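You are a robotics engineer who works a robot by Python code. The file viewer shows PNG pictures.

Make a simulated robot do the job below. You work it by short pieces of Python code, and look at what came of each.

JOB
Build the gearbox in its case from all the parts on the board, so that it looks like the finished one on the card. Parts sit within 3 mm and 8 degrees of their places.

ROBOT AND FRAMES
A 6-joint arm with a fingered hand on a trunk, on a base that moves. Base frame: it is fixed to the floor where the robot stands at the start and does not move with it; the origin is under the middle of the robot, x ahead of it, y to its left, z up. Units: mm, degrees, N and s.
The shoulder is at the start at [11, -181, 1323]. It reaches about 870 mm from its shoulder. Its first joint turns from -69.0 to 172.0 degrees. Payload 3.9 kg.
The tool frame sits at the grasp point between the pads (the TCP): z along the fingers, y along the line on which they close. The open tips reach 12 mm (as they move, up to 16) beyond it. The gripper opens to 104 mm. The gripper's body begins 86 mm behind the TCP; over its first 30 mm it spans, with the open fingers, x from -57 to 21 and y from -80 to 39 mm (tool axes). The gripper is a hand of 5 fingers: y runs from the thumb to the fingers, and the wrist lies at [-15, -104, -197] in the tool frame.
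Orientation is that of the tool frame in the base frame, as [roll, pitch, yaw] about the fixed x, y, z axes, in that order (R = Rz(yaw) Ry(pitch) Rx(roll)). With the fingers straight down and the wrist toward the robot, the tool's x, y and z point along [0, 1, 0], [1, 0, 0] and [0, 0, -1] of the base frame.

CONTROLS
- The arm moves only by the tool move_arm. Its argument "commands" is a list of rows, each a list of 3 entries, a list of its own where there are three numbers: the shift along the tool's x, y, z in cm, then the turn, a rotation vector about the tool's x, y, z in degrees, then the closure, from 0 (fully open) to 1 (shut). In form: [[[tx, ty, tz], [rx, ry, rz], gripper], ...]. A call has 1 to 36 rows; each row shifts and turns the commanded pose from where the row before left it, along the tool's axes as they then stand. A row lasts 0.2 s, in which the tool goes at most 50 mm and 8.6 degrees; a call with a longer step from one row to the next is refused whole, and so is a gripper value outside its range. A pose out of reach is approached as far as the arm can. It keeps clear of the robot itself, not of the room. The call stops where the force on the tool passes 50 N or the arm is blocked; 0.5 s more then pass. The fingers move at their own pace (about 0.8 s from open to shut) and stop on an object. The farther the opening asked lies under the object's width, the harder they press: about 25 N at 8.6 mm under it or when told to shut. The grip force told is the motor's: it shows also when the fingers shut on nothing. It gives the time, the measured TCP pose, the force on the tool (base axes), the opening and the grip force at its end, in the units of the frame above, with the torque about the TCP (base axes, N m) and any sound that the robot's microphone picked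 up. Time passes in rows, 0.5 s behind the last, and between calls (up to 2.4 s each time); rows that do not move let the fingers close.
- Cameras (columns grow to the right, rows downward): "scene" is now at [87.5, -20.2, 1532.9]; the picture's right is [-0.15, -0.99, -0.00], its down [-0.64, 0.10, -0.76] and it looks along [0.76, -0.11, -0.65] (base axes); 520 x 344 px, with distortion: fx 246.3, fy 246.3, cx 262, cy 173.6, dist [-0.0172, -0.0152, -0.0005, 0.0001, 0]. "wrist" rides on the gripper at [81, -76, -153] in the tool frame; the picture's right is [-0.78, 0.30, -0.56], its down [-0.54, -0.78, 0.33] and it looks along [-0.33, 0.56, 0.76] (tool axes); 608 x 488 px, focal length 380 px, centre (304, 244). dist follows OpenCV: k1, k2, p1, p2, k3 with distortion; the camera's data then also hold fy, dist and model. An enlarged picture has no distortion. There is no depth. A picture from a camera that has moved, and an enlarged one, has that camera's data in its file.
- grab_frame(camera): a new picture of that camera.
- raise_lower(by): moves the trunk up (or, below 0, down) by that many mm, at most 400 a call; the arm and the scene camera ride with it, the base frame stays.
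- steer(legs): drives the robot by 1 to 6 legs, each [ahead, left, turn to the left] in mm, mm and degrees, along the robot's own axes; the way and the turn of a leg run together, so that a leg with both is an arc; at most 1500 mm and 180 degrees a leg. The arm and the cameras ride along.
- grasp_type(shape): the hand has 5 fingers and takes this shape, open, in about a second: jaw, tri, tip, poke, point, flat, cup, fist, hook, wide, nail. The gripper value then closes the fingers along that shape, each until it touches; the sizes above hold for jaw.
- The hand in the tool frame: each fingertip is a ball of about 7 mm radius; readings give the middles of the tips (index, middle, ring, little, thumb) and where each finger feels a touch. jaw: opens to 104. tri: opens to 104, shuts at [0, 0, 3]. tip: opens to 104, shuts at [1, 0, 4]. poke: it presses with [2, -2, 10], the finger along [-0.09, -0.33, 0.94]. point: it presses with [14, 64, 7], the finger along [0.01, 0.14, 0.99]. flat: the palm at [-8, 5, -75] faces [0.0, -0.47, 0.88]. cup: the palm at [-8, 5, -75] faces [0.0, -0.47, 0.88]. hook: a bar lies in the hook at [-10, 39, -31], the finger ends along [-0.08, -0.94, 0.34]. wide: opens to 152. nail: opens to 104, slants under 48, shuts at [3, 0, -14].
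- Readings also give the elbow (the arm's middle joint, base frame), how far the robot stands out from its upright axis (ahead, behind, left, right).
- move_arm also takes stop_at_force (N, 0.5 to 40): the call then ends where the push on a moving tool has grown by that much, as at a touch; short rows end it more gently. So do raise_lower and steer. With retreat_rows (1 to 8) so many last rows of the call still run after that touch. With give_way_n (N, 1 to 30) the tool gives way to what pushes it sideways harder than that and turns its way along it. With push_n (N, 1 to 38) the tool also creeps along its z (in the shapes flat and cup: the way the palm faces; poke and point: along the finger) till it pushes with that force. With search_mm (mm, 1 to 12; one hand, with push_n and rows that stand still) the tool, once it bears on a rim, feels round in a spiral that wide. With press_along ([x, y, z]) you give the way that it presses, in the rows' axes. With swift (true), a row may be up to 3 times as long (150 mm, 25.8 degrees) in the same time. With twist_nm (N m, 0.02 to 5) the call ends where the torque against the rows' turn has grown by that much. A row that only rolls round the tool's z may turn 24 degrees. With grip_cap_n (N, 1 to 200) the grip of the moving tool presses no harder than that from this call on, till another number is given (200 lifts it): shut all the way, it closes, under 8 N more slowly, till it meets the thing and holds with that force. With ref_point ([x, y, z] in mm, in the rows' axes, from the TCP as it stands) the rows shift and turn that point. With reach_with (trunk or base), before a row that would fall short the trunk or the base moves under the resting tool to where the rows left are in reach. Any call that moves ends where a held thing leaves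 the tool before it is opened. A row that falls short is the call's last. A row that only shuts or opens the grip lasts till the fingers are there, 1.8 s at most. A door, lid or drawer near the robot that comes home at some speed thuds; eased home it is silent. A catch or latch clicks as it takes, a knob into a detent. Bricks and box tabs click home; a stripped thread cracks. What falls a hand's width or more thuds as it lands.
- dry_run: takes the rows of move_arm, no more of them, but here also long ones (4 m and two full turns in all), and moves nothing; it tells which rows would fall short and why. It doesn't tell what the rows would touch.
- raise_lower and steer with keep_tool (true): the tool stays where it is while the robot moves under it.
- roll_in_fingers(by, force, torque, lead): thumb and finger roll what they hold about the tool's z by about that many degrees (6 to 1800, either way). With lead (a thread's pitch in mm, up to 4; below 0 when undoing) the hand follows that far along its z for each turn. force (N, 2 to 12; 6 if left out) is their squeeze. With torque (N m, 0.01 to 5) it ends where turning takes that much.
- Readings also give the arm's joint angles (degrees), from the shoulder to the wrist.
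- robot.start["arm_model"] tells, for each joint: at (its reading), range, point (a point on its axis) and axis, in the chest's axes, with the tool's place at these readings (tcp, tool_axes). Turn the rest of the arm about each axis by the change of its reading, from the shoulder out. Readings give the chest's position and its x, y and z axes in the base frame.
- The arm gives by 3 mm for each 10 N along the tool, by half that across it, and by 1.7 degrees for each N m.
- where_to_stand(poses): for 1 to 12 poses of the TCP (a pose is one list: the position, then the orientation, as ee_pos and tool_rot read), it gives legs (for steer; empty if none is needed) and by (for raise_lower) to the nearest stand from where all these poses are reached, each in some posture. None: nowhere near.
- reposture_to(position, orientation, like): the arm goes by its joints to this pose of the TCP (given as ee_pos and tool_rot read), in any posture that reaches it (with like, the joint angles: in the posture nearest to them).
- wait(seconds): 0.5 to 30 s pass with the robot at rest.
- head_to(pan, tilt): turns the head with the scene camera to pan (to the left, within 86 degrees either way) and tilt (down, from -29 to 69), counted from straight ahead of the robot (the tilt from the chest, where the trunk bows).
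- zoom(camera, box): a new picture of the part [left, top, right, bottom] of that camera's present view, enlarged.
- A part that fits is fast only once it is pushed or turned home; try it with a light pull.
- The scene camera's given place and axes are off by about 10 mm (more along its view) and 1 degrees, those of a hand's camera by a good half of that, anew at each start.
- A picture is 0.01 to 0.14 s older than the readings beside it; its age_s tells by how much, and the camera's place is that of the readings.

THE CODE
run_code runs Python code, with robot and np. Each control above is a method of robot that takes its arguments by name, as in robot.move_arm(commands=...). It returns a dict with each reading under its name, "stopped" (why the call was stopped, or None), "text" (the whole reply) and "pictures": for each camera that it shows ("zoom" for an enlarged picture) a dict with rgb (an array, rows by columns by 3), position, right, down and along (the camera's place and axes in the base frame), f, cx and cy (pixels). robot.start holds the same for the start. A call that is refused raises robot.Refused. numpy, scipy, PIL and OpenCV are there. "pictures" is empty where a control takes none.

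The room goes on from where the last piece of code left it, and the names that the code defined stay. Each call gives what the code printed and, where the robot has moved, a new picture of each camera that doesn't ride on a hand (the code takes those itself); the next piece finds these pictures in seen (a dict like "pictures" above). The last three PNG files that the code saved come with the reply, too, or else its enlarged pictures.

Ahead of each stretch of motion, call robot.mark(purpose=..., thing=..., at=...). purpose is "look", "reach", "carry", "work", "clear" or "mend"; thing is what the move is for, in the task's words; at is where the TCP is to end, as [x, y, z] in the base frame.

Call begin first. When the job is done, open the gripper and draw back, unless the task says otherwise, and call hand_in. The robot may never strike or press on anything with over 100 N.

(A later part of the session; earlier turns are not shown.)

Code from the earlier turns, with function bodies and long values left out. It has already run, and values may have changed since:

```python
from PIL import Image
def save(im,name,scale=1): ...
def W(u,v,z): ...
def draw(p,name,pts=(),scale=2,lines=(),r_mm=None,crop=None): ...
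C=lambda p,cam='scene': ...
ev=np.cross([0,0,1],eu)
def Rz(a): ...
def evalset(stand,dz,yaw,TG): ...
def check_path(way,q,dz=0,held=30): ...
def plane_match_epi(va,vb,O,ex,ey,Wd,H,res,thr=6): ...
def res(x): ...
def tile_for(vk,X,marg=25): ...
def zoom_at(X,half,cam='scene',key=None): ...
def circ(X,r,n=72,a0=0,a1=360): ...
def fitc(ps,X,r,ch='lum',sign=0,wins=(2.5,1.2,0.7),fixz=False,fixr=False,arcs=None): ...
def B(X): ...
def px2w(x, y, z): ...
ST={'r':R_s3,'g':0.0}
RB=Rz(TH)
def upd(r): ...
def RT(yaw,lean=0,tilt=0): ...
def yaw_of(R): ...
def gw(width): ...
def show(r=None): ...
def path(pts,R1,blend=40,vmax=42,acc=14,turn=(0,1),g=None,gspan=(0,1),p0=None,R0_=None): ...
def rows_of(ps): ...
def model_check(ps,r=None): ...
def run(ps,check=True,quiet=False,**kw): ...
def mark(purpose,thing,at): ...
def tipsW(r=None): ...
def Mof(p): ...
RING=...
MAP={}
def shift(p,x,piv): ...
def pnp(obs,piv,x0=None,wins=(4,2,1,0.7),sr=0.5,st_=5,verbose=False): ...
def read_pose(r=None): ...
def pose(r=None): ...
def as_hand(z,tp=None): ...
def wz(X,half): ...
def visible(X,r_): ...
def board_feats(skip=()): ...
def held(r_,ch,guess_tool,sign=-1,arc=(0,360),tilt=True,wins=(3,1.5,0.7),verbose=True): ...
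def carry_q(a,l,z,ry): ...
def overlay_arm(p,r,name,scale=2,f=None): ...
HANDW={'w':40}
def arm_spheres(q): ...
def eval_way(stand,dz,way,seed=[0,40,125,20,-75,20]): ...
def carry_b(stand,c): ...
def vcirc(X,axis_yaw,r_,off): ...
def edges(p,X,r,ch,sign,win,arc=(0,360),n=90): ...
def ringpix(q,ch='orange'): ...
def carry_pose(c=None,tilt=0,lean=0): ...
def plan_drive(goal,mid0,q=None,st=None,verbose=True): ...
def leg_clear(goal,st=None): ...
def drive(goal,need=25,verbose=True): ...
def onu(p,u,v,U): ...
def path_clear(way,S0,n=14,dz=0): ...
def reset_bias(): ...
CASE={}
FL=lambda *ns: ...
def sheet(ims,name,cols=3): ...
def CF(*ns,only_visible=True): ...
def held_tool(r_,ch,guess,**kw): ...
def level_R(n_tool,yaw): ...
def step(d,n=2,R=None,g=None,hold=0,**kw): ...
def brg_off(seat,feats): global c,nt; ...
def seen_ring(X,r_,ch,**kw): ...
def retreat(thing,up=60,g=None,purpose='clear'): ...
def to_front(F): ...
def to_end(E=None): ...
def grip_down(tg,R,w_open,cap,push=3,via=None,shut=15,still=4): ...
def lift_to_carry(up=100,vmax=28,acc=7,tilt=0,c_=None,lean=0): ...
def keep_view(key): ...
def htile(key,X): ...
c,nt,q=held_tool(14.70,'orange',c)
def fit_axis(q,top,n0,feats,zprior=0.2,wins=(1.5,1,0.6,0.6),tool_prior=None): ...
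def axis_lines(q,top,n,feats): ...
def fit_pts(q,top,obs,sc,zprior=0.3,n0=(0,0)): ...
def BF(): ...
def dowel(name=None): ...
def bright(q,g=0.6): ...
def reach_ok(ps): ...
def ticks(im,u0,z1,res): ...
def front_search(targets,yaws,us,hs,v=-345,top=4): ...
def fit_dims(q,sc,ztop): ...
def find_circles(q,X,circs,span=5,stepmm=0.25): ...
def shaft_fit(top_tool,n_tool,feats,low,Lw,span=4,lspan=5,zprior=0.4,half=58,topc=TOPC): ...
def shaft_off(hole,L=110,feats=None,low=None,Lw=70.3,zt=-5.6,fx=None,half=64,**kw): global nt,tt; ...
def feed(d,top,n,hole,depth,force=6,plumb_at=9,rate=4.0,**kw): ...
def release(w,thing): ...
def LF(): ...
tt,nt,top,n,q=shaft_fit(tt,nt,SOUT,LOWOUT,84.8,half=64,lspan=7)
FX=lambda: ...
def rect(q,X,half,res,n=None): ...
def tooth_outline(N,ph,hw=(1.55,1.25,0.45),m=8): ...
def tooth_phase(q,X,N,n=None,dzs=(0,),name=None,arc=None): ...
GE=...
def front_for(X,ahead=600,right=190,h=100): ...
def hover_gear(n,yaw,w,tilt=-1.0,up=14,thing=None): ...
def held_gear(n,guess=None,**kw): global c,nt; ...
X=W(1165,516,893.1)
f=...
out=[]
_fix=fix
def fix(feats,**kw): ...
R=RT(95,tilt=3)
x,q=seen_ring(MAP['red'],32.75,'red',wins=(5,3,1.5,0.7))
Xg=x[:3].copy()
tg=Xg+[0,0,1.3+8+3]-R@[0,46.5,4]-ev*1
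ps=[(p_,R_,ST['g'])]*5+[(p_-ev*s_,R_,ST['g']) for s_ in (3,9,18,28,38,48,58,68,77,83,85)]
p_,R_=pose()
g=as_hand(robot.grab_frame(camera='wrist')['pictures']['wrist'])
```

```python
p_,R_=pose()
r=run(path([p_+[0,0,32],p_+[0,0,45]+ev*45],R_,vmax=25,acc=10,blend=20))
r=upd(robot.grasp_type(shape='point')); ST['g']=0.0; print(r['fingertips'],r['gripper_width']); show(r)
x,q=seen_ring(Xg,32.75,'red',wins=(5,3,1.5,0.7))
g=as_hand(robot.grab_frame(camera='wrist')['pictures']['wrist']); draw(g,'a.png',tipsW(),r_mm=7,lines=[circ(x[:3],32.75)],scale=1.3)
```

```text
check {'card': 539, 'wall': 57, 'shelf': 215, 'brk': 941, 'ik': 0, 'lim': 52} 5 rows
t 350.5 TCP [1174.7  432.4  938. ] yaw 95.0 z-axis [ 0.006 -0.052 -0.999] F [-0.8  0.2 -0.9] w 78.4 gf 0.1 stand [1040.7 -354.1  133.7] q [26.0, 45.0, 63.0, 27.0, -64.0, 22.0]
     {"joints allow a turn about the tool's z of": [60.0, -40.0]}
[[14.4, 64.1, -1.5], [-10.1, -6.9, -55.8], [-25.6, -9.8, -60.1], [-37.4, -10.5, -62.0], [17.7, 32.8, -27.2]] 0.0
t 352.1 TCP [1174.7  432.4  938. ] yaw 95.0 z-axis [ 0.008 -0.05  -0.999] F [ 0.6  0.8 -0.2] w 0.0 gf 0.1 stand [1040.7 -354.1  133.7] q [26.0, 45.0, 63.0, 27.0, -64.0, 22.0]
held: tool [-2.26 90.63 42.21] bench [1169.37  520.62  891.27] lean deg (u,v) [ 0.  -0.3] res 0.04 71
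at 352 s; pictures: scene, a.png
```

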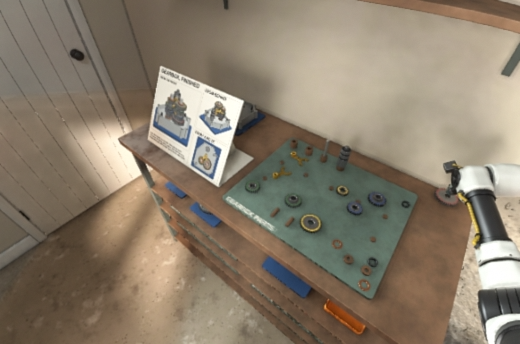

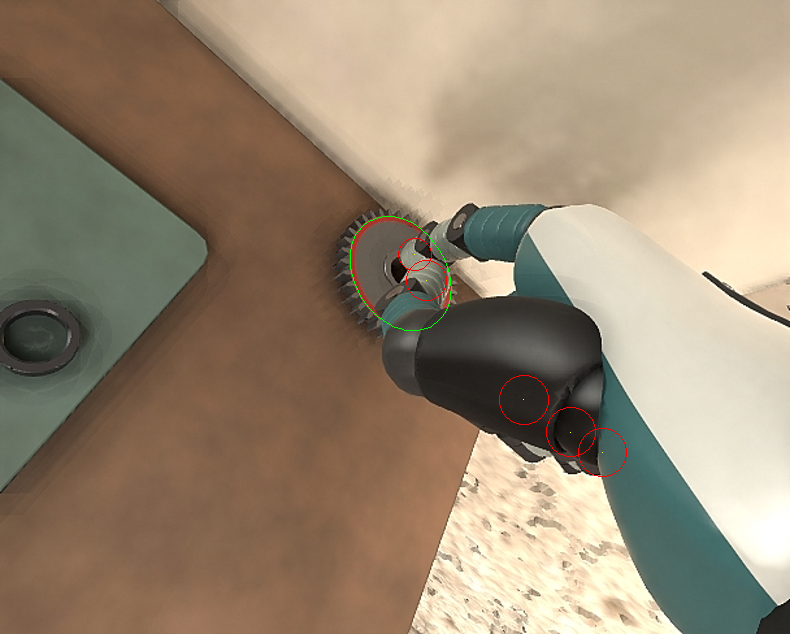

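```python
Xg=(x[:3]+Xg)/2; tip=np.array([14.4,64.1,-1.5]); R=pose()[1]; HANDW['w']=60
tg=Xg+[0,0,-1.5]-R@tip
MINCL=2
r=run(path([tg+[0,0,30],tg+[0,0,13]],R,vmax=20,acc=8,blend=12))
x,q=seen_ring(Xg,32.75,'red',wins=(3,1.5,0.7)); Xg=x[:3].copy(); tip=np.array(r['fingertips'][0]); tg=Xg+[0,0,-1.5]-R@tip
print('to go',(RB.T@(tg-pose()[0])).round(1))
r=run([(tg+[0,0,z],R,0.0) for z in (9,5,2,0)],stop_at_force=4); MINCL=8
print('tip over gear face',(RB.T@(tipsW()[0]-Xg)).round(1))
draw(wz(Xg,45),'a.png',tipsW()[:1],r_mm=7,lines=[circ(Xg+[0,0,1.3],8.8)],scale=1.2)
```

```text
check {'card': 554, 'wall': 26, 'shelf': 220, 'brk': 945, 'ik': 0, 'lim': 41} 5 rows
t 354.2 TCP [1186.5  455.6  904.9] yaw 95.0 z-axis [ 0.008 -0.054 -0.999] F [-0.3  1.   0.1] w 0.0 gf 0.1 stand [1040.7 -354.1  133.7] q [35.0, 42.0, 44.0, 26.0, -55.0, 13.0]
     {"joints allow a turn about the tool's z of": [40.0, -20.0]}
held: tool [12.11 66.41 10.92] bench [1168.76  519.99  890.37] lean deg (u,v) [ 0.1 -0.1] res 0.04 88
to go [  1.7   4.1 -13.2]
check {'card': 568, 'wall': 24, 'shelf': 254, 'brk': 958, 'ik': 0, 'lim': 35} 4 rows
t 355.4 TCP [1188.5  459.8  892.4] yaw 95.1 z-axis [ 0.008 -0.054 -0.999] F [-0.5 -0.6 -0.1] w 96.0 gf 0.2 stand [1040.7 -354.1  133.7] q [39.0, 40.0, 37.0, 25.0, -51.0, 9.0]
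     {'touch': [[11.2, 69.1, -3.9], None, None, None, None], "joints allow a turn about the tool's z of": [30.0, -10.0]}
tip over gear face [ 0.2  0.  -1.1]
at 355 s; pictures: scene, a.png
```

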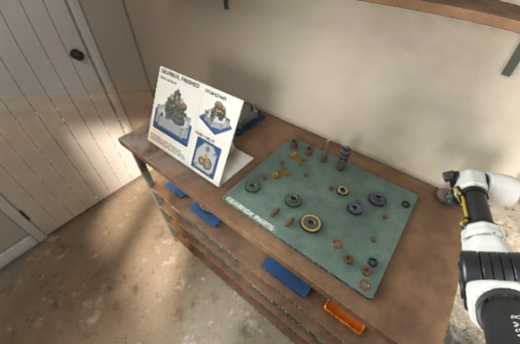

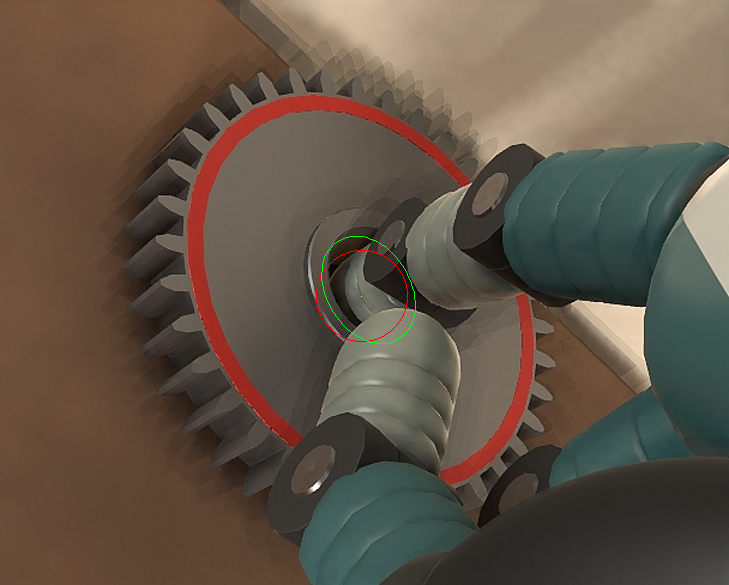

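```python
p_,R_=pose(); MINCL=2
r=run([(p_-ev*s_,R_,0.0) for s_ in (2,6,13,22,32,42,52,62,72,82,90,96,100)]+[(p_-ev*99,R_,0.0)]); MINCL=8
x,q=seen_ring(Xg-ev*97,32.75,'red',wins=(6,4,2,0.7))
p_,R_=pose(); r=run(path([p_+[0,0,22],p_+[0,0,42]+ev*20],R_,vmax=20,acc=8,blend=12))
r=upd(robot.grasp_type(shape='tri')); ST['g']=0.0; show(r); HANDW['w']=100
x,q=seen_ring(x[:3],32.75,'red',wins=(4,2,1,0.7))
g=as_hand(robot.grab_frame(camera='wrist')['pictures']['wrist']); draw(g,'a.png',tipsW(),r_mm=7,lines=[circ(x[:3],32.75)],scale=1.1)
```

```text
check {'card': 551, 'wall': 25, 'shelf': 262, 'brk': 960, 'ik': 0, 'lim': 36} 14 rows
t 359.2 TCP [1188.6  360.4  892.2] yaw 95.1 z-axis [ 0.003 -0.049 -0.999] F [0.6 1.  0.2] w 96.0 gf 0.1 stand [1040.7 -354.1  133.7] q [1.0, 51.0, 82.0, 30.0, -58.0, 39.0]
     {'touch': [[15.4, 55.4, -2.8], None, None, None, None], "joints allow a turn about the tool's z of": [90.0, -70.0]}
held: tool [11.53 65.22 -2.38] bench [1171.35  424.35  891.41] lean deg (u,v) [ 0.  -0.1] res 0.04 91
check {'card': 552, 'wall': 103, 'shelf': 228, 'brk': 968, 'ik': 0, 'lim': 54} 5 rows
t 360.6 TCP [1187.5  382.1  935. ] yaw 95.1 z-axis [ 0.001 -0.047 -0.999] F [-0.3  0.6  0.3] w 96.0 gf 0.2 stand [1040.7 -354.   133.7] q [5.0, 54.0, 82.0, 34.0, -62.0, 37.0]
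     {"joints allow a turn about the tool's z of": [90.0, -70.0]}
t 361.5 TCP [1187.7  381.8  934.5] yaw 95.1 z-axis [ 0.002 -0.047 -0.999] F [ 0.5 -0.6  0.3] w 93.4 gf 0.0 stand [1040.7 -354.1  133.7] q [5.0, 54.0, 82.0, 33.0, -62.0, 37.0]
held: tool [11.75 48.45 40.43] bench [1171.83  427.1   891.85] lean deg (u,v) [ 0.1 -0.1] res 0.04 120
at 362 s; pictures: scene, a.png
```

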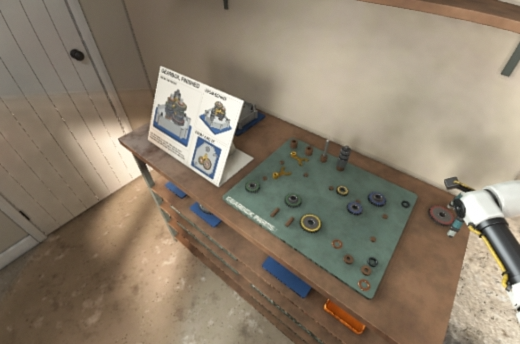

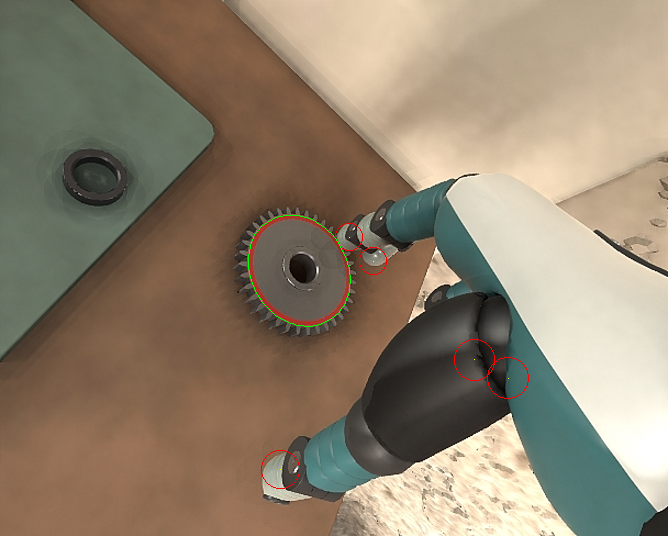

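```python
Xg=x[:3].copy(); R=RT(118,tilt=0.2); OFFG=np.array([-0.4,1.3,0])
tg=Xg+[0,0,2]-R@OFFG; mark('reach','red gear',tg)
r=run(path([tg+[0,0,30],tg+[0,0,15]],R,g=gw(86),vmax=20,acc=8,blend=12))
x,q=seen_ring(Xg,32.75,'red',wins=(4,2,1,0.7)); Xg=x[:3].copy(); tg=Xg+[0,0,2]-R@OFFG
ps=path([tg+[0,0,8],tg+[0,0,1]],R,g=gw(81),vmax=8,acc=4,blend=5)
r=run(ps+[ps[-1]]*5,push_n=12); print(r['fingertips'])
q=held_gear('red',[0,1,1])
```

```text
check {'card': 557, 'wall': 43, 'shelf': 228, 'brk': 969, 'ik': 0, 'lim': 55} 5 rows
t 363.5 TCP [1173.2  425.1  908.2] yaw 117.9 z-axis [ 0.006 -0.001 -1.   ] F [ 1.1 -0.6  0.1] w 86.2 gf 0.2 stand [1040.7 -354.1  133.7] q [22.0, 48.0, 60.0, 48.0, -54.0, -7.0]
     {"joints allow a turn about the tool's z of": [90.0, -20.0]}
held: tool [ 2.34  2.16 16.74] bench [1170.23  425.91  891.44] lean deg (u,v) [ 0.  -0.1] res 0.04 103
check {'card': 579, 'wall': 45, 'shelf': 251, 'brk': 995, 'ik': 0, 'lim': 56} 8 rows
t 365.7 TCP [1170.8  426.9  892.1] yaw 117.9 z-axis [-0.003  0.006 -1.   ] F [ 0.   0.7 11.6] w 79.0 gf 1.2 stand [1040.7 -354.   133.7] q [24.0, 46.0, 56.0, 47.0, -52.0, -10.0]
     {'mean force': [0.14, -0.2, 13.57], 'touch': [None, [-10.6, 45.2, 13.0], None, None, [2.4, -52.1, 9.9]], "joints allow a turn about the tool's z of": [90.0, -20.0]}
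[[8.3, 46.4, 4.0], [-9.3, 44.5, 3.5], [-25.1, -5.7, -58.1], [-35.9, -8.0, -63.5], [-0.1, -46.9, 3.6]]
held: tool [ 0.03 -1.15  1.1 ] bench [1171.31  425.89  890.99] lean deg (u,v) [ 0.  -0.1] res 0.04 89
at 366 s; pictures: scene, 934_zoom.png, 937_zoom.png
```

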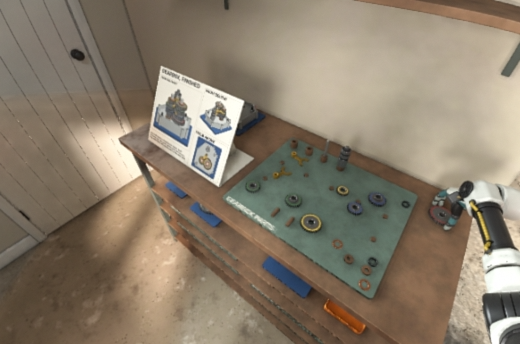

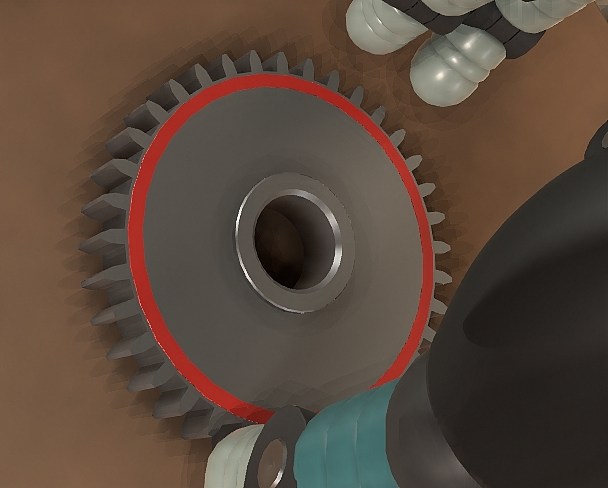

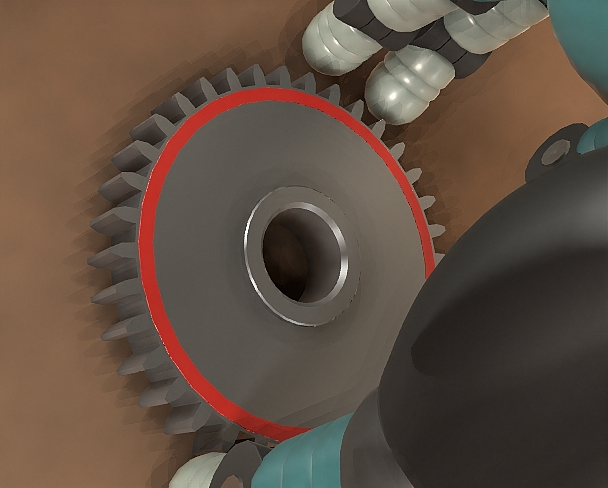

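```python
p_,R_=pose()
r=run([(p_,R_,gw(76)),(p_,R_,gw(72)),(p_,R_,gw(66)),(p_,R_,gw(66))],push_n=12,grip_cap_n=200); print(r['fingertips'])
q=held_gear('red')
mark('carry','red gear to the output shaft',CASE['topR']-[0,0,70])
r=step([0,0,12],n=5,hold=3); print(r['fingertips'])
q=held_gear('red')
for k in range(2):
    r=upd(robot.wait(seconds=4)); print(r['fingertips'],r.get('touch'),r['grasp_force'],r['gripper_width']); q=held_gear('red')
save(q['rgb'],'a.png',1.0)
```

```text
check {'card': 581, 'wall': 43, 'shelf': 262, 'brk': 998, 'ik': 0, 'lim': 53} 4 rows
t 367.4 TCP [1170.9  426.2  892.4] yaw 117.9 z-axis [-0.003 -0.002 -1.   ] F [ 1.2  0.1 11.2] w 67.1 gf 6.5 stand [1040.7 -354.1  133.7] q [24.0, 46.0, 56.0, 47.0, -52.0, -10.0]
     {'mean force': [0.14, -0.8, 12.13], 'touch': [[9.8, 39.2, 5.5], [-9.5, 36.8, 5.9], None, None, [0.7, -40.0, 4.3]], "joints allow a turn about the tool's z of": [90.0, -20.0]}
[[8.8, 42.0, 4.2], [-9.2, 39.1, 3.5], [-24.0, -3.8, -65.0], [-37.2, -6.7, -69.9], [-1.0, -42.1, 2.4]]
held: tool [0.97 1.39 1.31] bench [1169.38  426.96  891.09] lean deg (u,v) [ 0. -0.] res 0.04 92
check {'card': 581, 'wall': 43, 'shelf': 250, 'brk': 995, 'ik': 0, 'lim': 53} 8 rows
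t 369.2 TCP [1171.1  423.9  896.5] yaw 117.8 z-axis [ 0.003 -0.009 -1.   ] F [-0.1 -0.  -3.3] w 67.7 gf 5.4 stand [1040.7 -354.1  133.7] q [23.0, 47.0, 58.0, 47.0, -53.0, -8.0]
     {'mean force': [-0.09, 0.23, -3.15], 'touch': [[9.4, 36.5, 4.9], [-6.9, 36.7, 2.7], None, None, [0.3, -38.2, 3.2]], "joints allow a turn about the tool's z of": [90.0, -20.0]}
[[8.8, 42.0, 4.2], [-9.2, 41.0, 2.7], [-24.7, -5.1, -63.9], [-37.2, -6.7, -69.9], [0.0, -43.2, 2.8]]
held: tool [1.69 1.55 2.9 ] bench [1168.9   424.45  893.59] lean deg (u,v) [-5.  -1.3] res 0.04 103
[[8.3, 41.0, 4.5], [-9.2, 41.0, 2.7], [-25.0, -6.4, -60.4], [-36.1, -7.7, -66.0], [0.5, -42.0, 2.7]] [[9.5, 36.8, 7.0], [-8.9, 36.8, 7.1], None, None, [-0.1, -34.8, 2.9]] 2.0 66.8
held: tool [1.99 2.23 5.42] bench [1169.16  425.71  891.98] lean deg (u,v) [-1.9  3. ] res 0.04 115
[[7.9, 42.5, 4.4], [-9.2, 41.0, 2.7], [-24.7, -5.5, -58.0], [-35.6, -6.5, -63.8], [-0.1, -42.9, 3.2]] [[9.9, 37.6, 7.2], [-9.3, 36.2, 7.1], None, None, [1.7, -36.4, 3.5]] 0.3 66.5
held: tool [1.95 2.28 5.37] bench [1169.18  425.76  892.02] lean deg (u,v) [-1.7  3.1] res 0.04 115
at 377 s; pictures: scene, a.png
```

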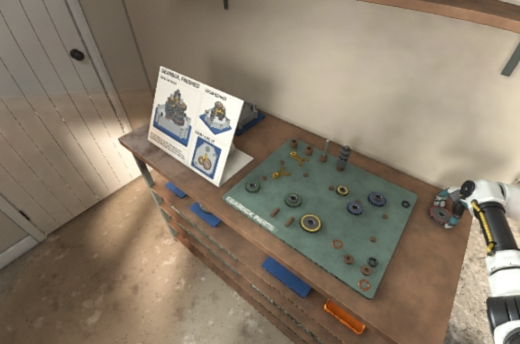

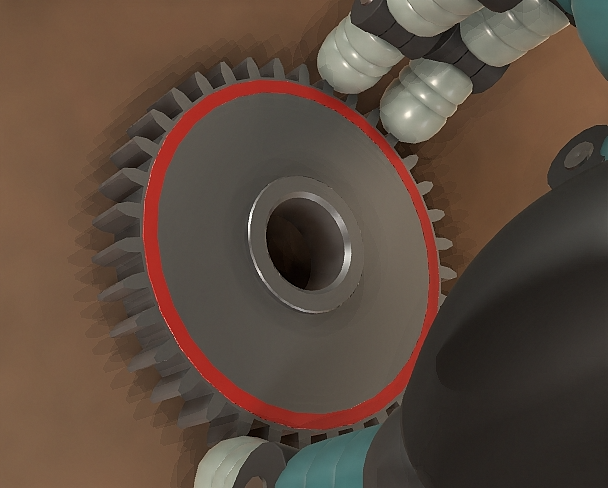

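```python
mark('mend','red gear',pose()[0])
p_,R_=pose(); r=run([(p_,R_,gw(80))],quiet=True)
x,q=seen_ring(p_+R_@c,32.75,'red',wins=(4,2,1,0.7)); Xg=x[:3].copy()
R=RT(118,tilt=0.0); tg=Xg+[0,0,2.5]-R@np.array([-3.5,1.3,0])
ps=path([np.r_[tg[:2],pose()[0][2]],tg],R,vmax=6,acc=3,blend=2)
r=run(ps+[ps[-1]]*5,push_n=12); q=held_gear('red',[-3,1,1])
p_,R_=pose(); r=run([(p_,R_,1.0),(p_,R_,1.0)],push_n=12); print(r['fingertips']); q=held_gear('red')
mark('carry','red gear to the output shaft',CASE['topR']-[0,0,70])
r=step([0,0,16],n=5,hold=3); print(r['fingertips']); q=held_gear('red')
r=upd(robot.wait(seconds=4)); print(r['fingertips'],r.get('touch'),r['grasp_force'],r['gripper_width']); q=held_gear('red')
save(q['rgb'],'a.png',1.0)
```

```text
held: tool [1.82 1.85 5.54] bench [1170.01  424.76  892.44] lean deg (u,v) [0. 0.] res 0.04 114
check {'card': 577, 'wall': 46, 'shelf': 257, 'brk': 994, 'ik': 0, 'lim': 56} 8 rows
t 380.5 TCP [1168.5  423.2  893.5] yaw 118.3 z-axis [-0.004  0.014 -1.   ] F [ 2.2 -0.4 11.9] w 79.8 gf 0.2 stand [1040.7 -354.1  133.7] q [23.0, 46.0, 58.0, 47.0, -52.0, -9.0]
     {'mean force': [2.61, -0.31, 13.41], 'touch': [None, [-10.1, 48.2, 12.6], None, None, [3.3, -53.2, 10.6]], "joints allow a turn about the tool's z of": [90.0, -20.0]}
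held: tool [-1.44  0.88  1.27] bench [1169.32  424.68  892.25] lean deg (u,v) [ 0.2 -0. ] res 0.04 90
check {'card': 578, 'wall': 47, 'shelf': 263, 'brk': 997, 'ik': 0, 'lim': 55} 2 rows
t 381.4 TCP [1168.7  423.9  892.2] yaw 118.4 z-axis [-0.003  0.012 -1.   ] F [ 0.8 -3.1 15. ] w 70.2 gf 24.9 stand [1040.7 -354.   133.7] q [23.0, 46.0, 58.0, 47.0, -52.0, -9.0]
     {'mean force': [1.68, 0.33, 12.17], 'touch': [[7.7, 36.1, 5.1], [-9.6, 43.1, 12.0], None, None, [1.9, -47.5, 9.3]], "joints allow a turn about the tool's z of": [90.0, -20.0]}
[[8.5, 39.3, 3.9], [-9.3, 43.3, 3.8], [-25.2, -7.1, -56.3], [-35.9, -8.1, -63.7], [-0.9, -45.2, 2.9]]
held: tool [-2.91 -0.2   1.26] bench [1171.34  425.17  890.95] lean deg (u,v) [ 0.  -0.1] res 0.04 87
check {'card': 579, 'wall': 46, 'shelf': 250, 'brk': 994, 'ik': 0, 'lim': 55} 8 rows
t 383.9 TCP [1167.5  423.   900.3] yaw 118.4 z-axis [-0.002  0.007 -1.   ] F [ 0.4  0.3 -4. ] w 63.0 gf 24.8 stand [1040.7 -354.1  133.7] q [21.0, 47.0, 61.0, 47.0, -53.0, -7.0]
     {'mean force': [-0.07, -0.02, -3.47], 'touch': [[9.6, 34.9, 5.2], [-7.8, 36.5, 3.9], None, None, [-1.0, -38.0, 3.1]], "joints allow a turn about the tool's z of": [90.0, -20.0]}
[[8.4, 37.1, 4.1], [-8.4, 40.9, 4.3], [-24.2, -4.5, -66.6], [-36.8, -5.4, -70.4], [-1.1, -41.8, 3.8]]
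held: tool [-4.81  0.66  2.21] bench [1171.38  425.87  898.1 ] lean deg (u,v) [1.4 0.7] res 0.05 80
[[8.0, 37.3, 4.7], [-8.2, 40.5, 3.2], [-24.5, -4.0, -65.0], [-36.8, -5.4, -70.4], [-0.2, -42.2, 3.4]] [[8.4, 35.0, 4.1], [-8.8, 37.1, 3.6], None, None, [-0.1, -38.3, 2.8]] 25.4 61.3
held: tool [-5.7   0.83  2.57] bench [1172.66  425.61  899.15] lean deg (u,v) [4.  2.6] res 0.04 79
at 388 s; pictures: scene, a.png
```

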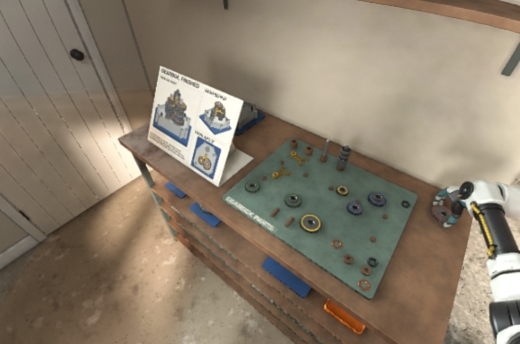

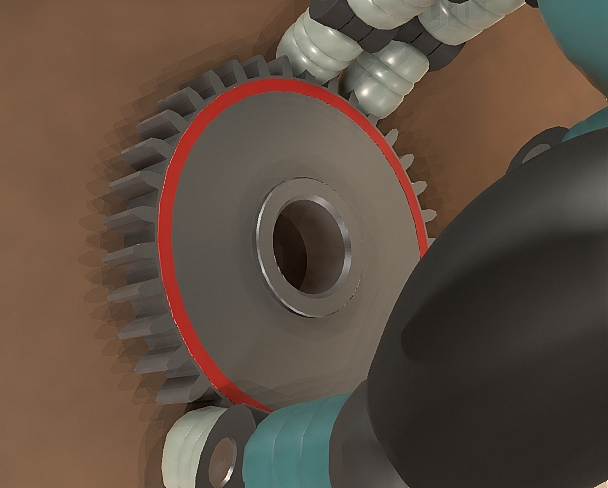

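```python
q=held_gear('red'); p_,R_=pose()
# the board's corner in the hand's present frame
g=as_hand(robot.grab_frame(camera='wrist')['pictures']['wrist'])
zb=891.3-11.1+8.3
q=wz(W(1085,440,zb),55)
draw(q,'a.png',scale=1.5,lines=[np.array([W(1020,461,zb),W(1087,461,zb),W(1087,380,zb)]),(np.array([W(1020,465,zb),W(1092,465,zb),W(1092,380,zb)]),(255,0,0))])
```

```text
held: tool [-5.68  0.83  2.6 ] bench [1172.65  425.6   899.12] lean deg (u,v) [4.2 2.5] res 0.04 79
at 388 s; pictures: a.png
```

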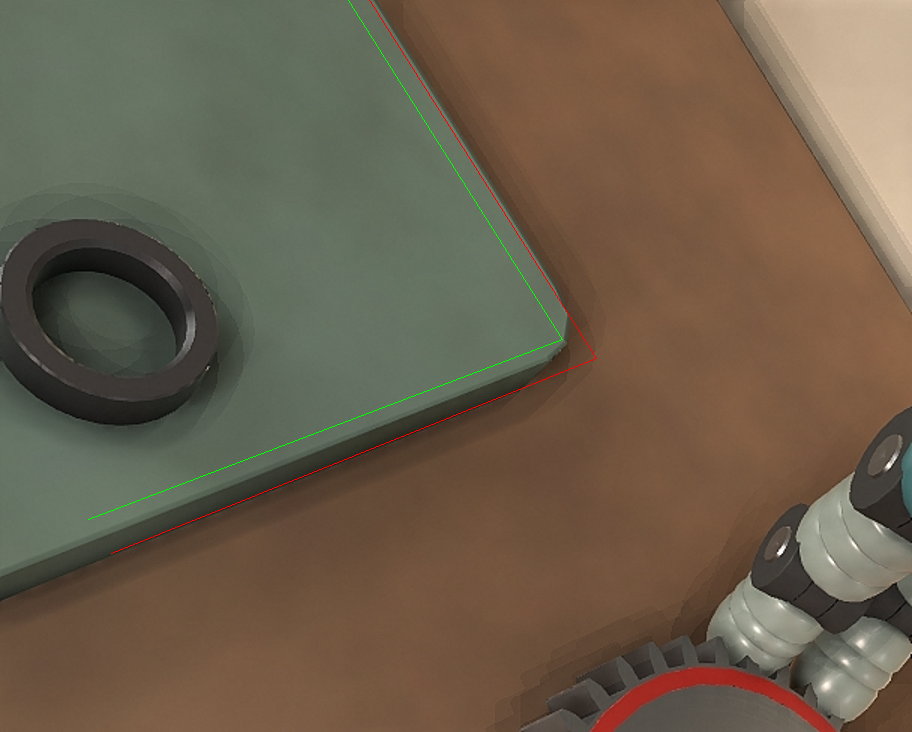

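```python
show()
```

```text
t 387.9 TCP [1168.   422.1  901.7] yaw 118.4 z-axis [-0.002  0.007 -1.   ] F [-0.1  0.6 -3.5] w 61.3 gf 25.4 stand [1040.7 -354.1  133.7] q [21.0, 47.0, 61.0, 47.0, -53.0, -7.0]
     {'mean force': [0.1, 0.11, -3.41], 'touch': [[8.4, 35.0, 4.1], [-8.8, 37.1, 3.6], None, None, [-0.1, -38.3, 2.8]]}
at 388 s; pictures: none, as the robot has not moved
```

```python
q=held_gear('red')
g=robot.grab_frame(camera='wrist')['pictures']['wrist']
Image.fromarray(g['rgb']).resize((1216,976),Image.BICUBIC).save('w.png')
g=robot.grab_frame(camera='scene')['pictures']['scene']
Image.fromarray(g['rgb']).resize((1040,688),Image.BICUBIC).save('s.png')
```

```text
held: tool [-5.63  0.76  2.47] bench [1172.64  425.51  899.25] lean deg (u,v) [4.1 2.6] res 0.04 79
at 388 s; pictures: w.png, s.png
```

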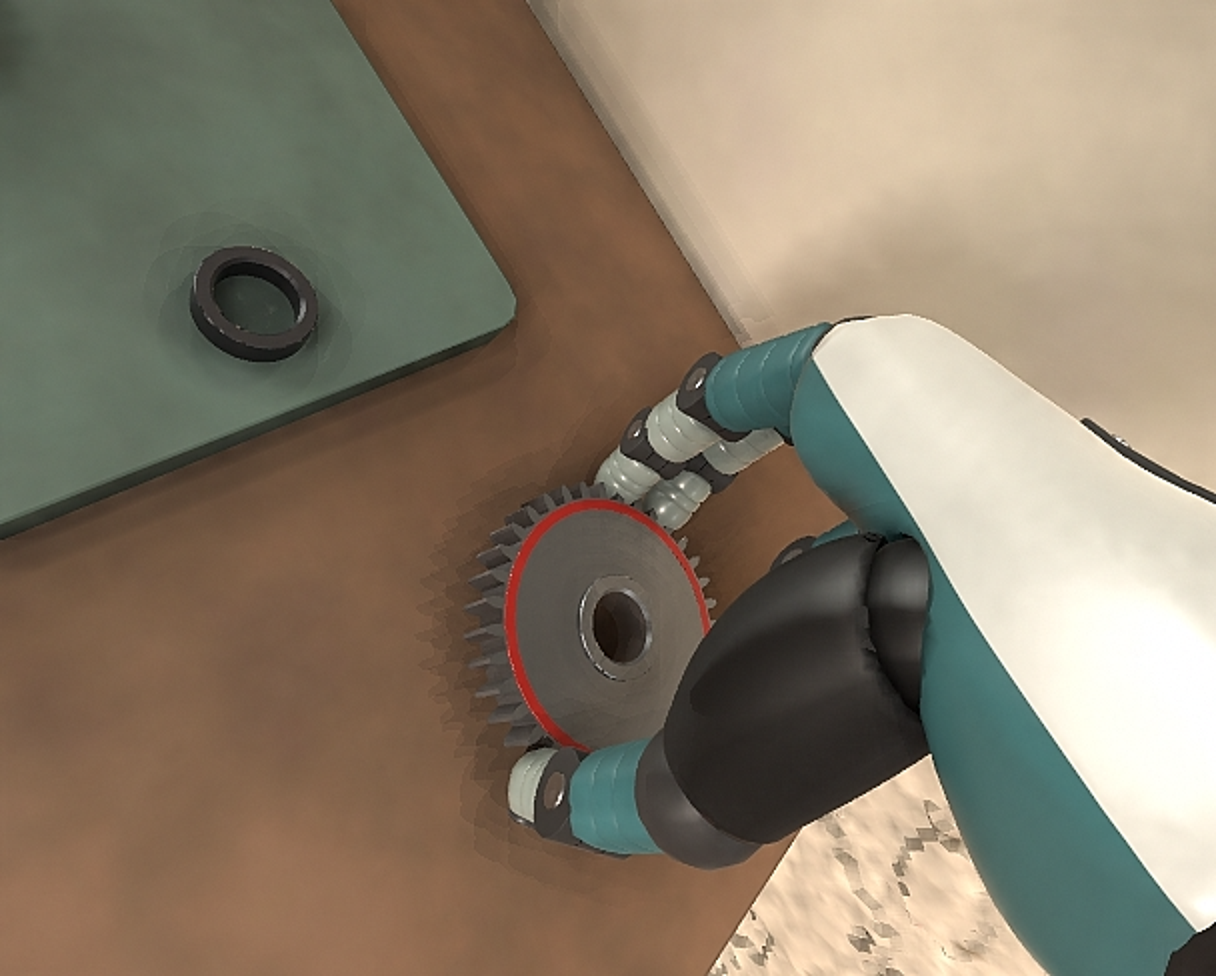

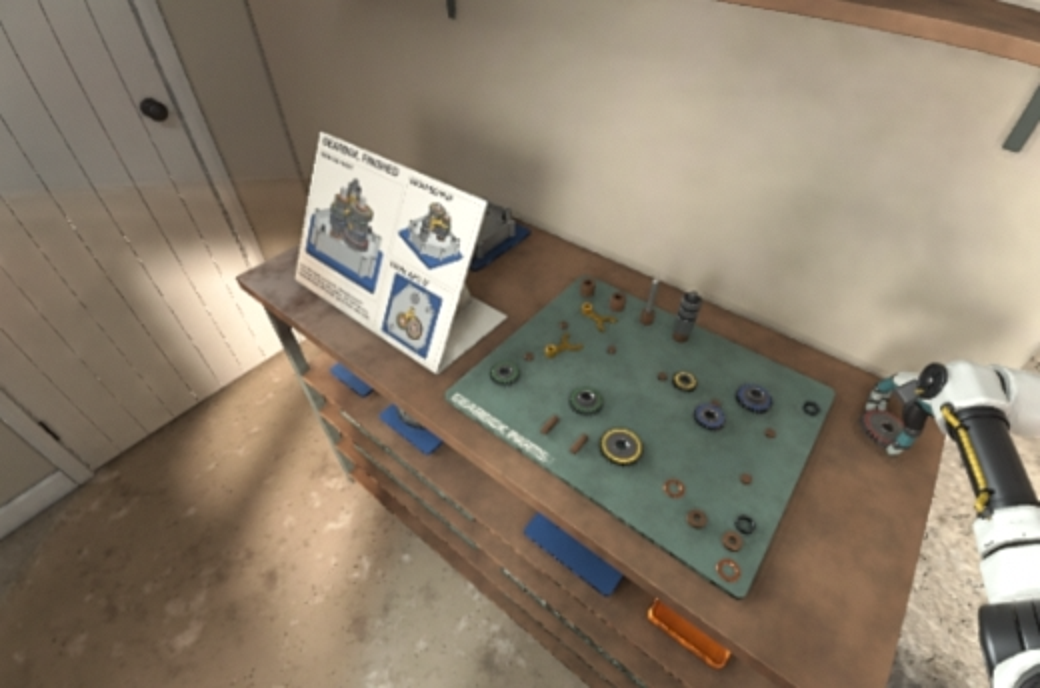

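```python
zb=888.5
q=wz(W(1085,445,zb),60)
draw(bright(q,0.8),'a.png',lines=[np.array([W(1090,400,zb),W(1090,464,zb),W(1020,464,zb)]),(circ(W(1079,453,zb),12.5),(255,255,0))],scale=1.6)
Rl=level_R(nt,130); G=W(1079,453,zb+11.2); tg=G-Rl@c
p0,R0_=pose()
ps=path([p0+[0,0,13],tg+[0,0,13],tg+[0,0,1.0]],Rl,blend=10,vmax=22,acc=7,turn=(0,0.7))
print(len(ps),reach_ok(ps),model_check(ps),B(tg))
print(ST['r']['fingertips'])
```

```text
8 True {'card': 502, 'wall': 30, 'shelf': 236, 'brk': 912, 'ik': 0, 'lim': 43} [1075.04242446  448.6554991   901.66191942]
[[8.0, 37.3, 4.7], [-8.2, 40.5, 3.2], [-24.5, -4.0, -65.0], [-36.8, -5.4, -70.4], [-0.2, -42.2, 3.4]]
at 388 s; pictures: scene, a.png
```

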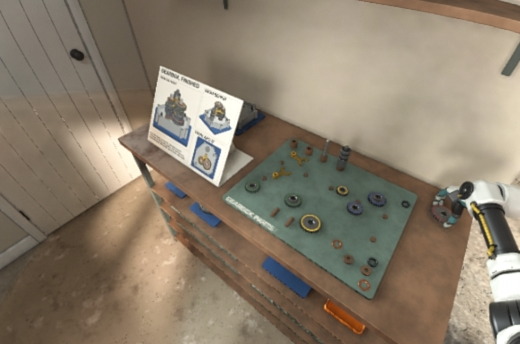

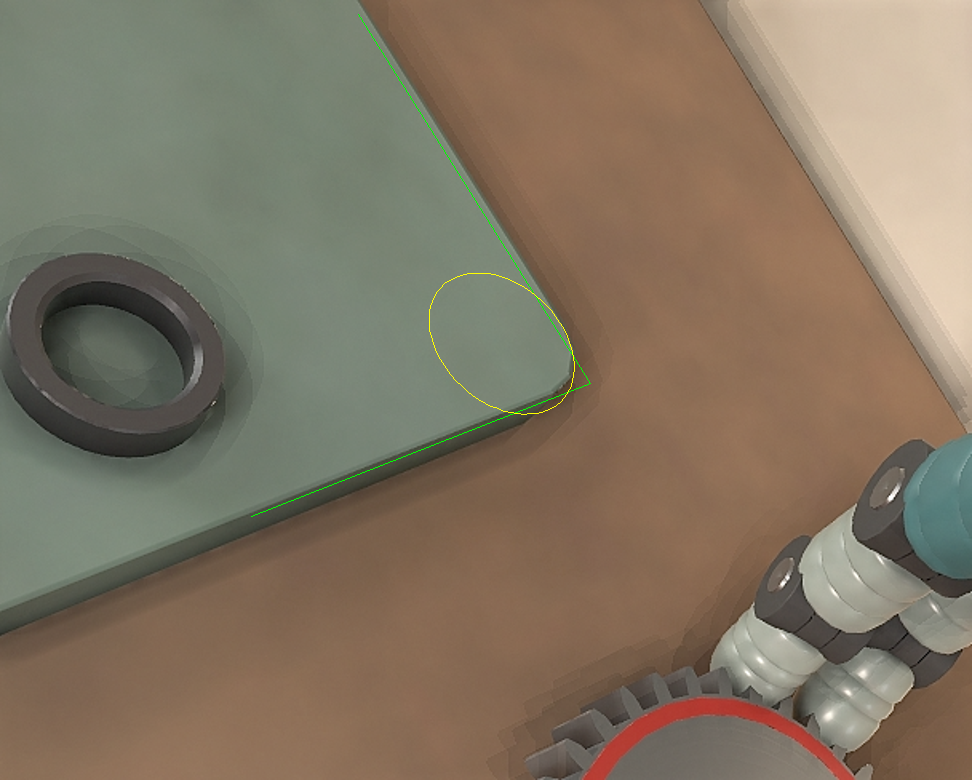

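```python
G=W(1077.5,453,zb+11.2); tg=G-Rl@c
mark('mend','red gear: set on the board corner for a deeper grip',tg)
p0,R0_=pose()
ps=path([p0+[0,0,13],tg+[0,0,12],tg+[0,0,0.6]],Rl,blend=10,vmax=20,acc=6,turn=(0,0.7))
r=run(ps)
q=held_gear('red')
g=robot.grab_frame(camera='wrist')['pictures']['wrist']
Image.fromarray(g['rgb']).resize((1216,976),Image.BICUBIC).save('w.png')
```

```text
check {'card': 501, 'wall': 30, 'shelf': 236, 'brk': 910, 'ik': 0, 'lim': 43} 9 rows
t 390.1 TCP [1073.5  446.2  902.8] yaw 129.8 z-axis [ 0.057  0.065 -0.996] F [-0.3 -0.5  1. ] w 61.6 gf 25.0 stand [1040.7 -354.1  133.7] q [40.0, 35.0, 45.0, 37.0, -54.0, -25.0]
     {'touch': [[8.5, 35.2, 3.8], [-8.6, 35.9, 4.0], None, None, [0.5, -37.2, 2.9]], "joints allow a turn about the tool's z of": [80.0, -10.0]}
held: tool [-5.69  0.65  2.09] bench [1077.6   450.44  901.22] lean deg (u,v) [ 0.  -0.1] res 0.04 79
at 390 s; pictures: scene, w.png
```

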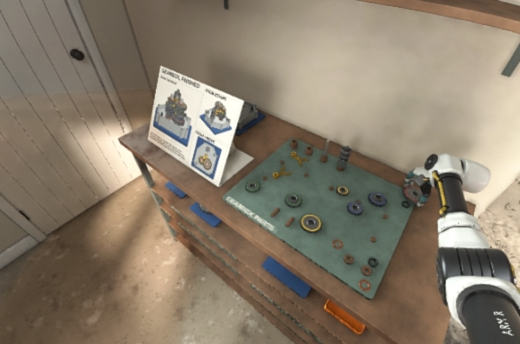

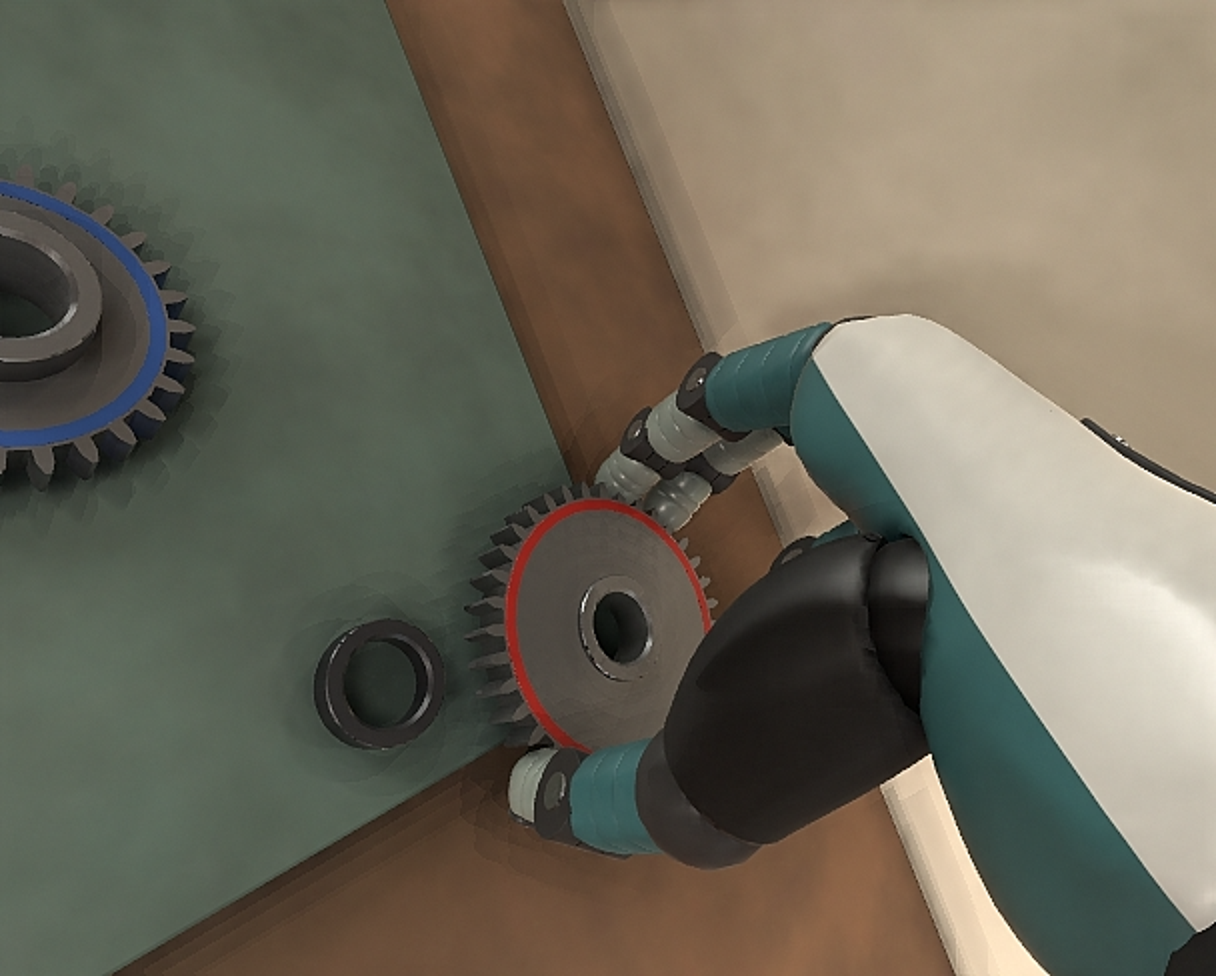

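```python
q=as_hand(dict(robot.grab_frame(camera='wrist')['pictures']['wrist']))
def hit(q,uv,z):
    d=q['along']+q['right']*(uv[0]-q['cx'])/q['f']+q['down']*(uv[1]-q['cy'])/q['f']; return q['position']+d*((z-q['position'][2])/d[2])
zb=901.22-11.1
for uv in [(386/2,0),(560/2,445/2),(120/2,972/2),(480/2,765/2)]: print(B(hit(q,uv,zb)).round(1))
print(ST['r']['fingertips'])
import io,contextlib
print(robot.start['text'][:3000])
```

```text
[892.7 463.6 890.1]
[1028.1  463.9  890.1]
[1090.7  339.5  890.1]
[1091.8  408.4  890.1]
[[8.0, 37.3, 4.7], [-8.2, 40.5, 3.2], [-24.5, -4.0, -65.0], [-36.8, -5.4, -70.4], [-0.2, -42.2, 3.4]]
time_s: 0.0
ee_pos: [440.4, -406.4, 1066.3]
tool_rot: [-179.9, -0.1, 90.0]
wrist_force: [-0.2, 0.5, 0.2]
torque: [-0.02, -0.01, 0.02]
gripper_width: 103.5
grasp_force: 0.1
shape: jaw
fingertips: [[6.2, 58.2, 3.1], [-11.1, 58.6, 3.8], [-28.5, 58.7, 0.1], [-42.1, 57.2, -19.2], [-0.3, -60.1, 2.0]]
joint angles: [-3.3, 71.9, 0.0, 122.5, 52.7, -65.2, 34.2]
elbow: [33.9, -494.0, 1221.3]
trunk travel left (down, up): [-425.0, 32.0]
robot x, y, heading: [-1.2, -0.4, -0.5]
stands out: [517.0, 284.0, 284.0, 577.0]
chest position: [-29.1, -4.8, 1320.6]
chest axes: [[1.0, 0.0, -0.0036], [0.0, 1.0, 0.0039], [0.0036, -0.0039, 1.0]]
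head pan, tilt: [-8.5, 39.9]
at 390 s; pictures: none, as the robot has not moved
```

```python
Gc=W(1077.6,450.44,901.22)
Rj=RT(129.5,lean=1.5,tilt=-1.6)
cj=np.array([-5.5,0.0,-5.2])
tg=Gc-Rj@cj
mark('mend','red gear: deeper grip',tg)
p0,R0_=pose(); HANDW['w']=104
ps=[(p0,R0_,gw(86))]
ps+=[(p,R,gw(96)) for p,R,g in path([tg+[0,0,20]],Rj,vmax=8,acc=4)]
r=run(ps)
r=upd(robot.grasp_type(shape='jaw')); ST['g']=0; show(); print(r['fingertips'])
x,q=seen_ring(Gc,32.75,'red')
g=robot.grab_frame(camera='wrist')['pictures']['wrist']
Image.fromarray(g['rgb']).resize((1216,976),Image.BICUBIC).save('w.png')
```

```text
check {'card': 500, 'wall': 28, 'shelf': 227, 'brk': 908, 'ik': 0, 'lim': 39} 4 rows
t 392.6 TCP [1070.4  450.4  914.4] yaw 129.6 z-axis [-0.037  0.001 -0.999] F [-0.6  0.3 -1.8] w 96.1 gf 0.1 stand [1040.7 -354.1  133.7] q [46.0, 37.0, 38.0, 44.0, -56.0, -30.0]
     {"joints allow a turn about the tool's z of": [80.0, 0.0]}
t 393.5 TCP [1070.5  450.4  914.4] yaw 129.6 z-axis [-0.037  0.001 -0.999] F [-0.4  0.1  0. ] w 98.2 gf 0.1 stand [1040.7 -354.1  133.7] q [46.0, 37.0, 38.0, 44.0, -56.0, -30.0]
[[6.1, 57.0, 2.9], [-9.7, 58.2, 4.6], [-28.1, 51.7, 1.7], [-43.0, 48.5, -14.6], [-0.3, -60.2, 2.1]]
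held: tool [-4.91 -2.99 13.14] bench [1075.72  451.27  901.05] lean deg (u,v) [ 0.2 -0.3] res 0.04 87
at 394 s; pictures: scene, w.png
```

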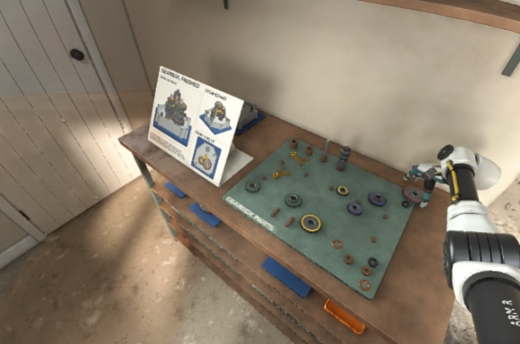

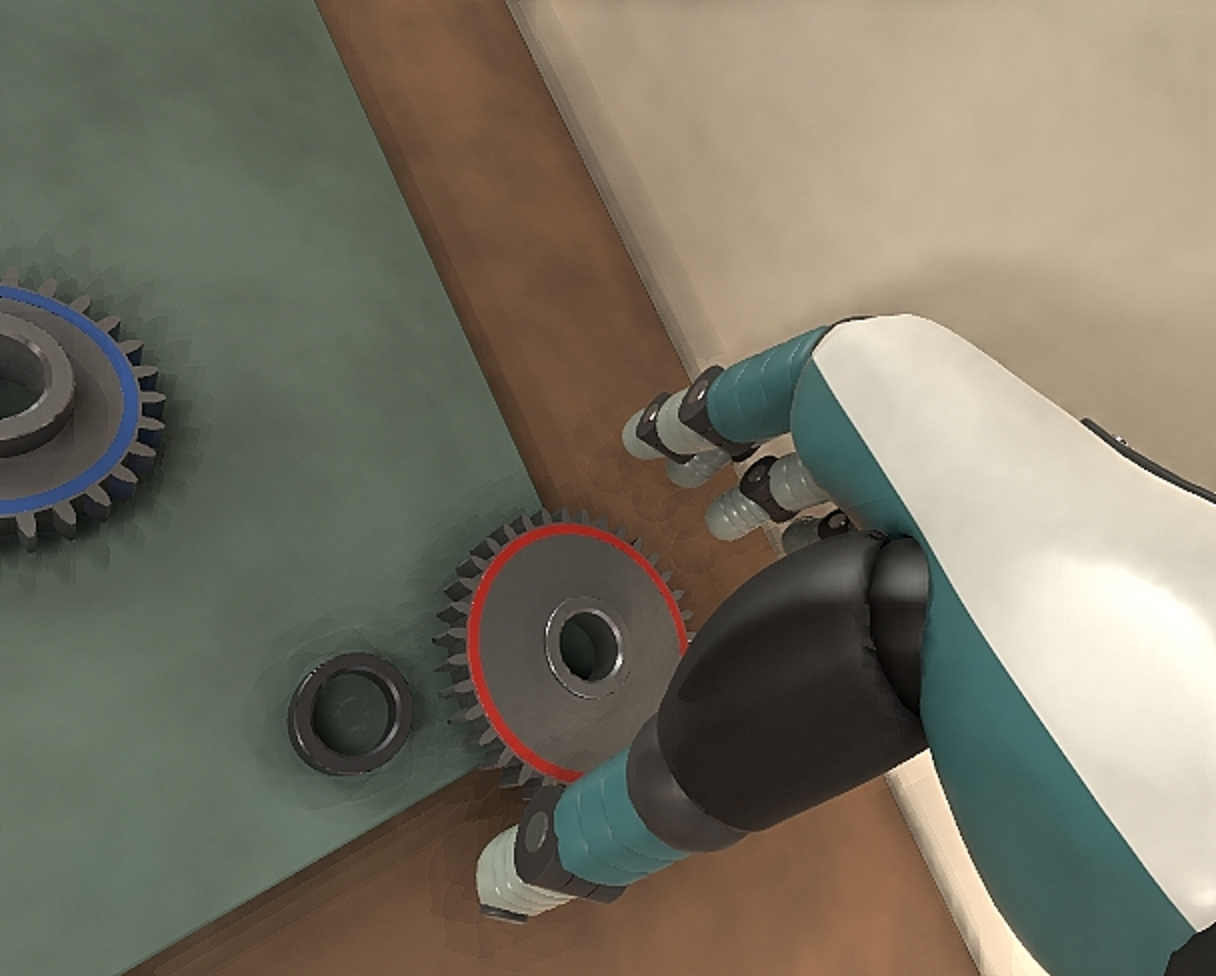

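```python
Gc=x[:3].copy(); tg=Gc-Rj@cj
ps=path([tg],Rj,g=gw(90),vmax=8,acc=4)
r=run(ps+[ps[-1]])
x,q=seen_ring(Gc,32.75,'red'); print(r['fingertips'])
```

```text
check {'card': 514, 'wall': 25, 'shelf': 231, 'brk': 908, 'ik': 0, 'lim': 32} 5 rows
t 395.8 TCP [1073.6  448.7  896.1] yaw 129.1 z-axis [-0.04   0.005 -0.999] F [-0.6 -0.4  0. ] w 91.8 gf 0.1 stand [1040.7 -354.   133.7] q [46.0, 36.0, 34.0, 45.0, -53.0, -32.0]
     {"joints allow a turn about the tool's z of": [70.0, 0.0]}
held: tool [-4.26  1.39 -5.26] bench [1076.28  452.46  901.27] lean deg (u,v) [ 0.1 -0.2] res 0.04 81
[[6.2, 50.0, 4.7], [-11.6, 52.2, 4.0], [-26.7, 53.4, 0.1], [-42.1, 51.4, -16.5], [-0.5, -52.4, 2.6]]
at 396 s; pictures: scene, 988_zoom.png
```

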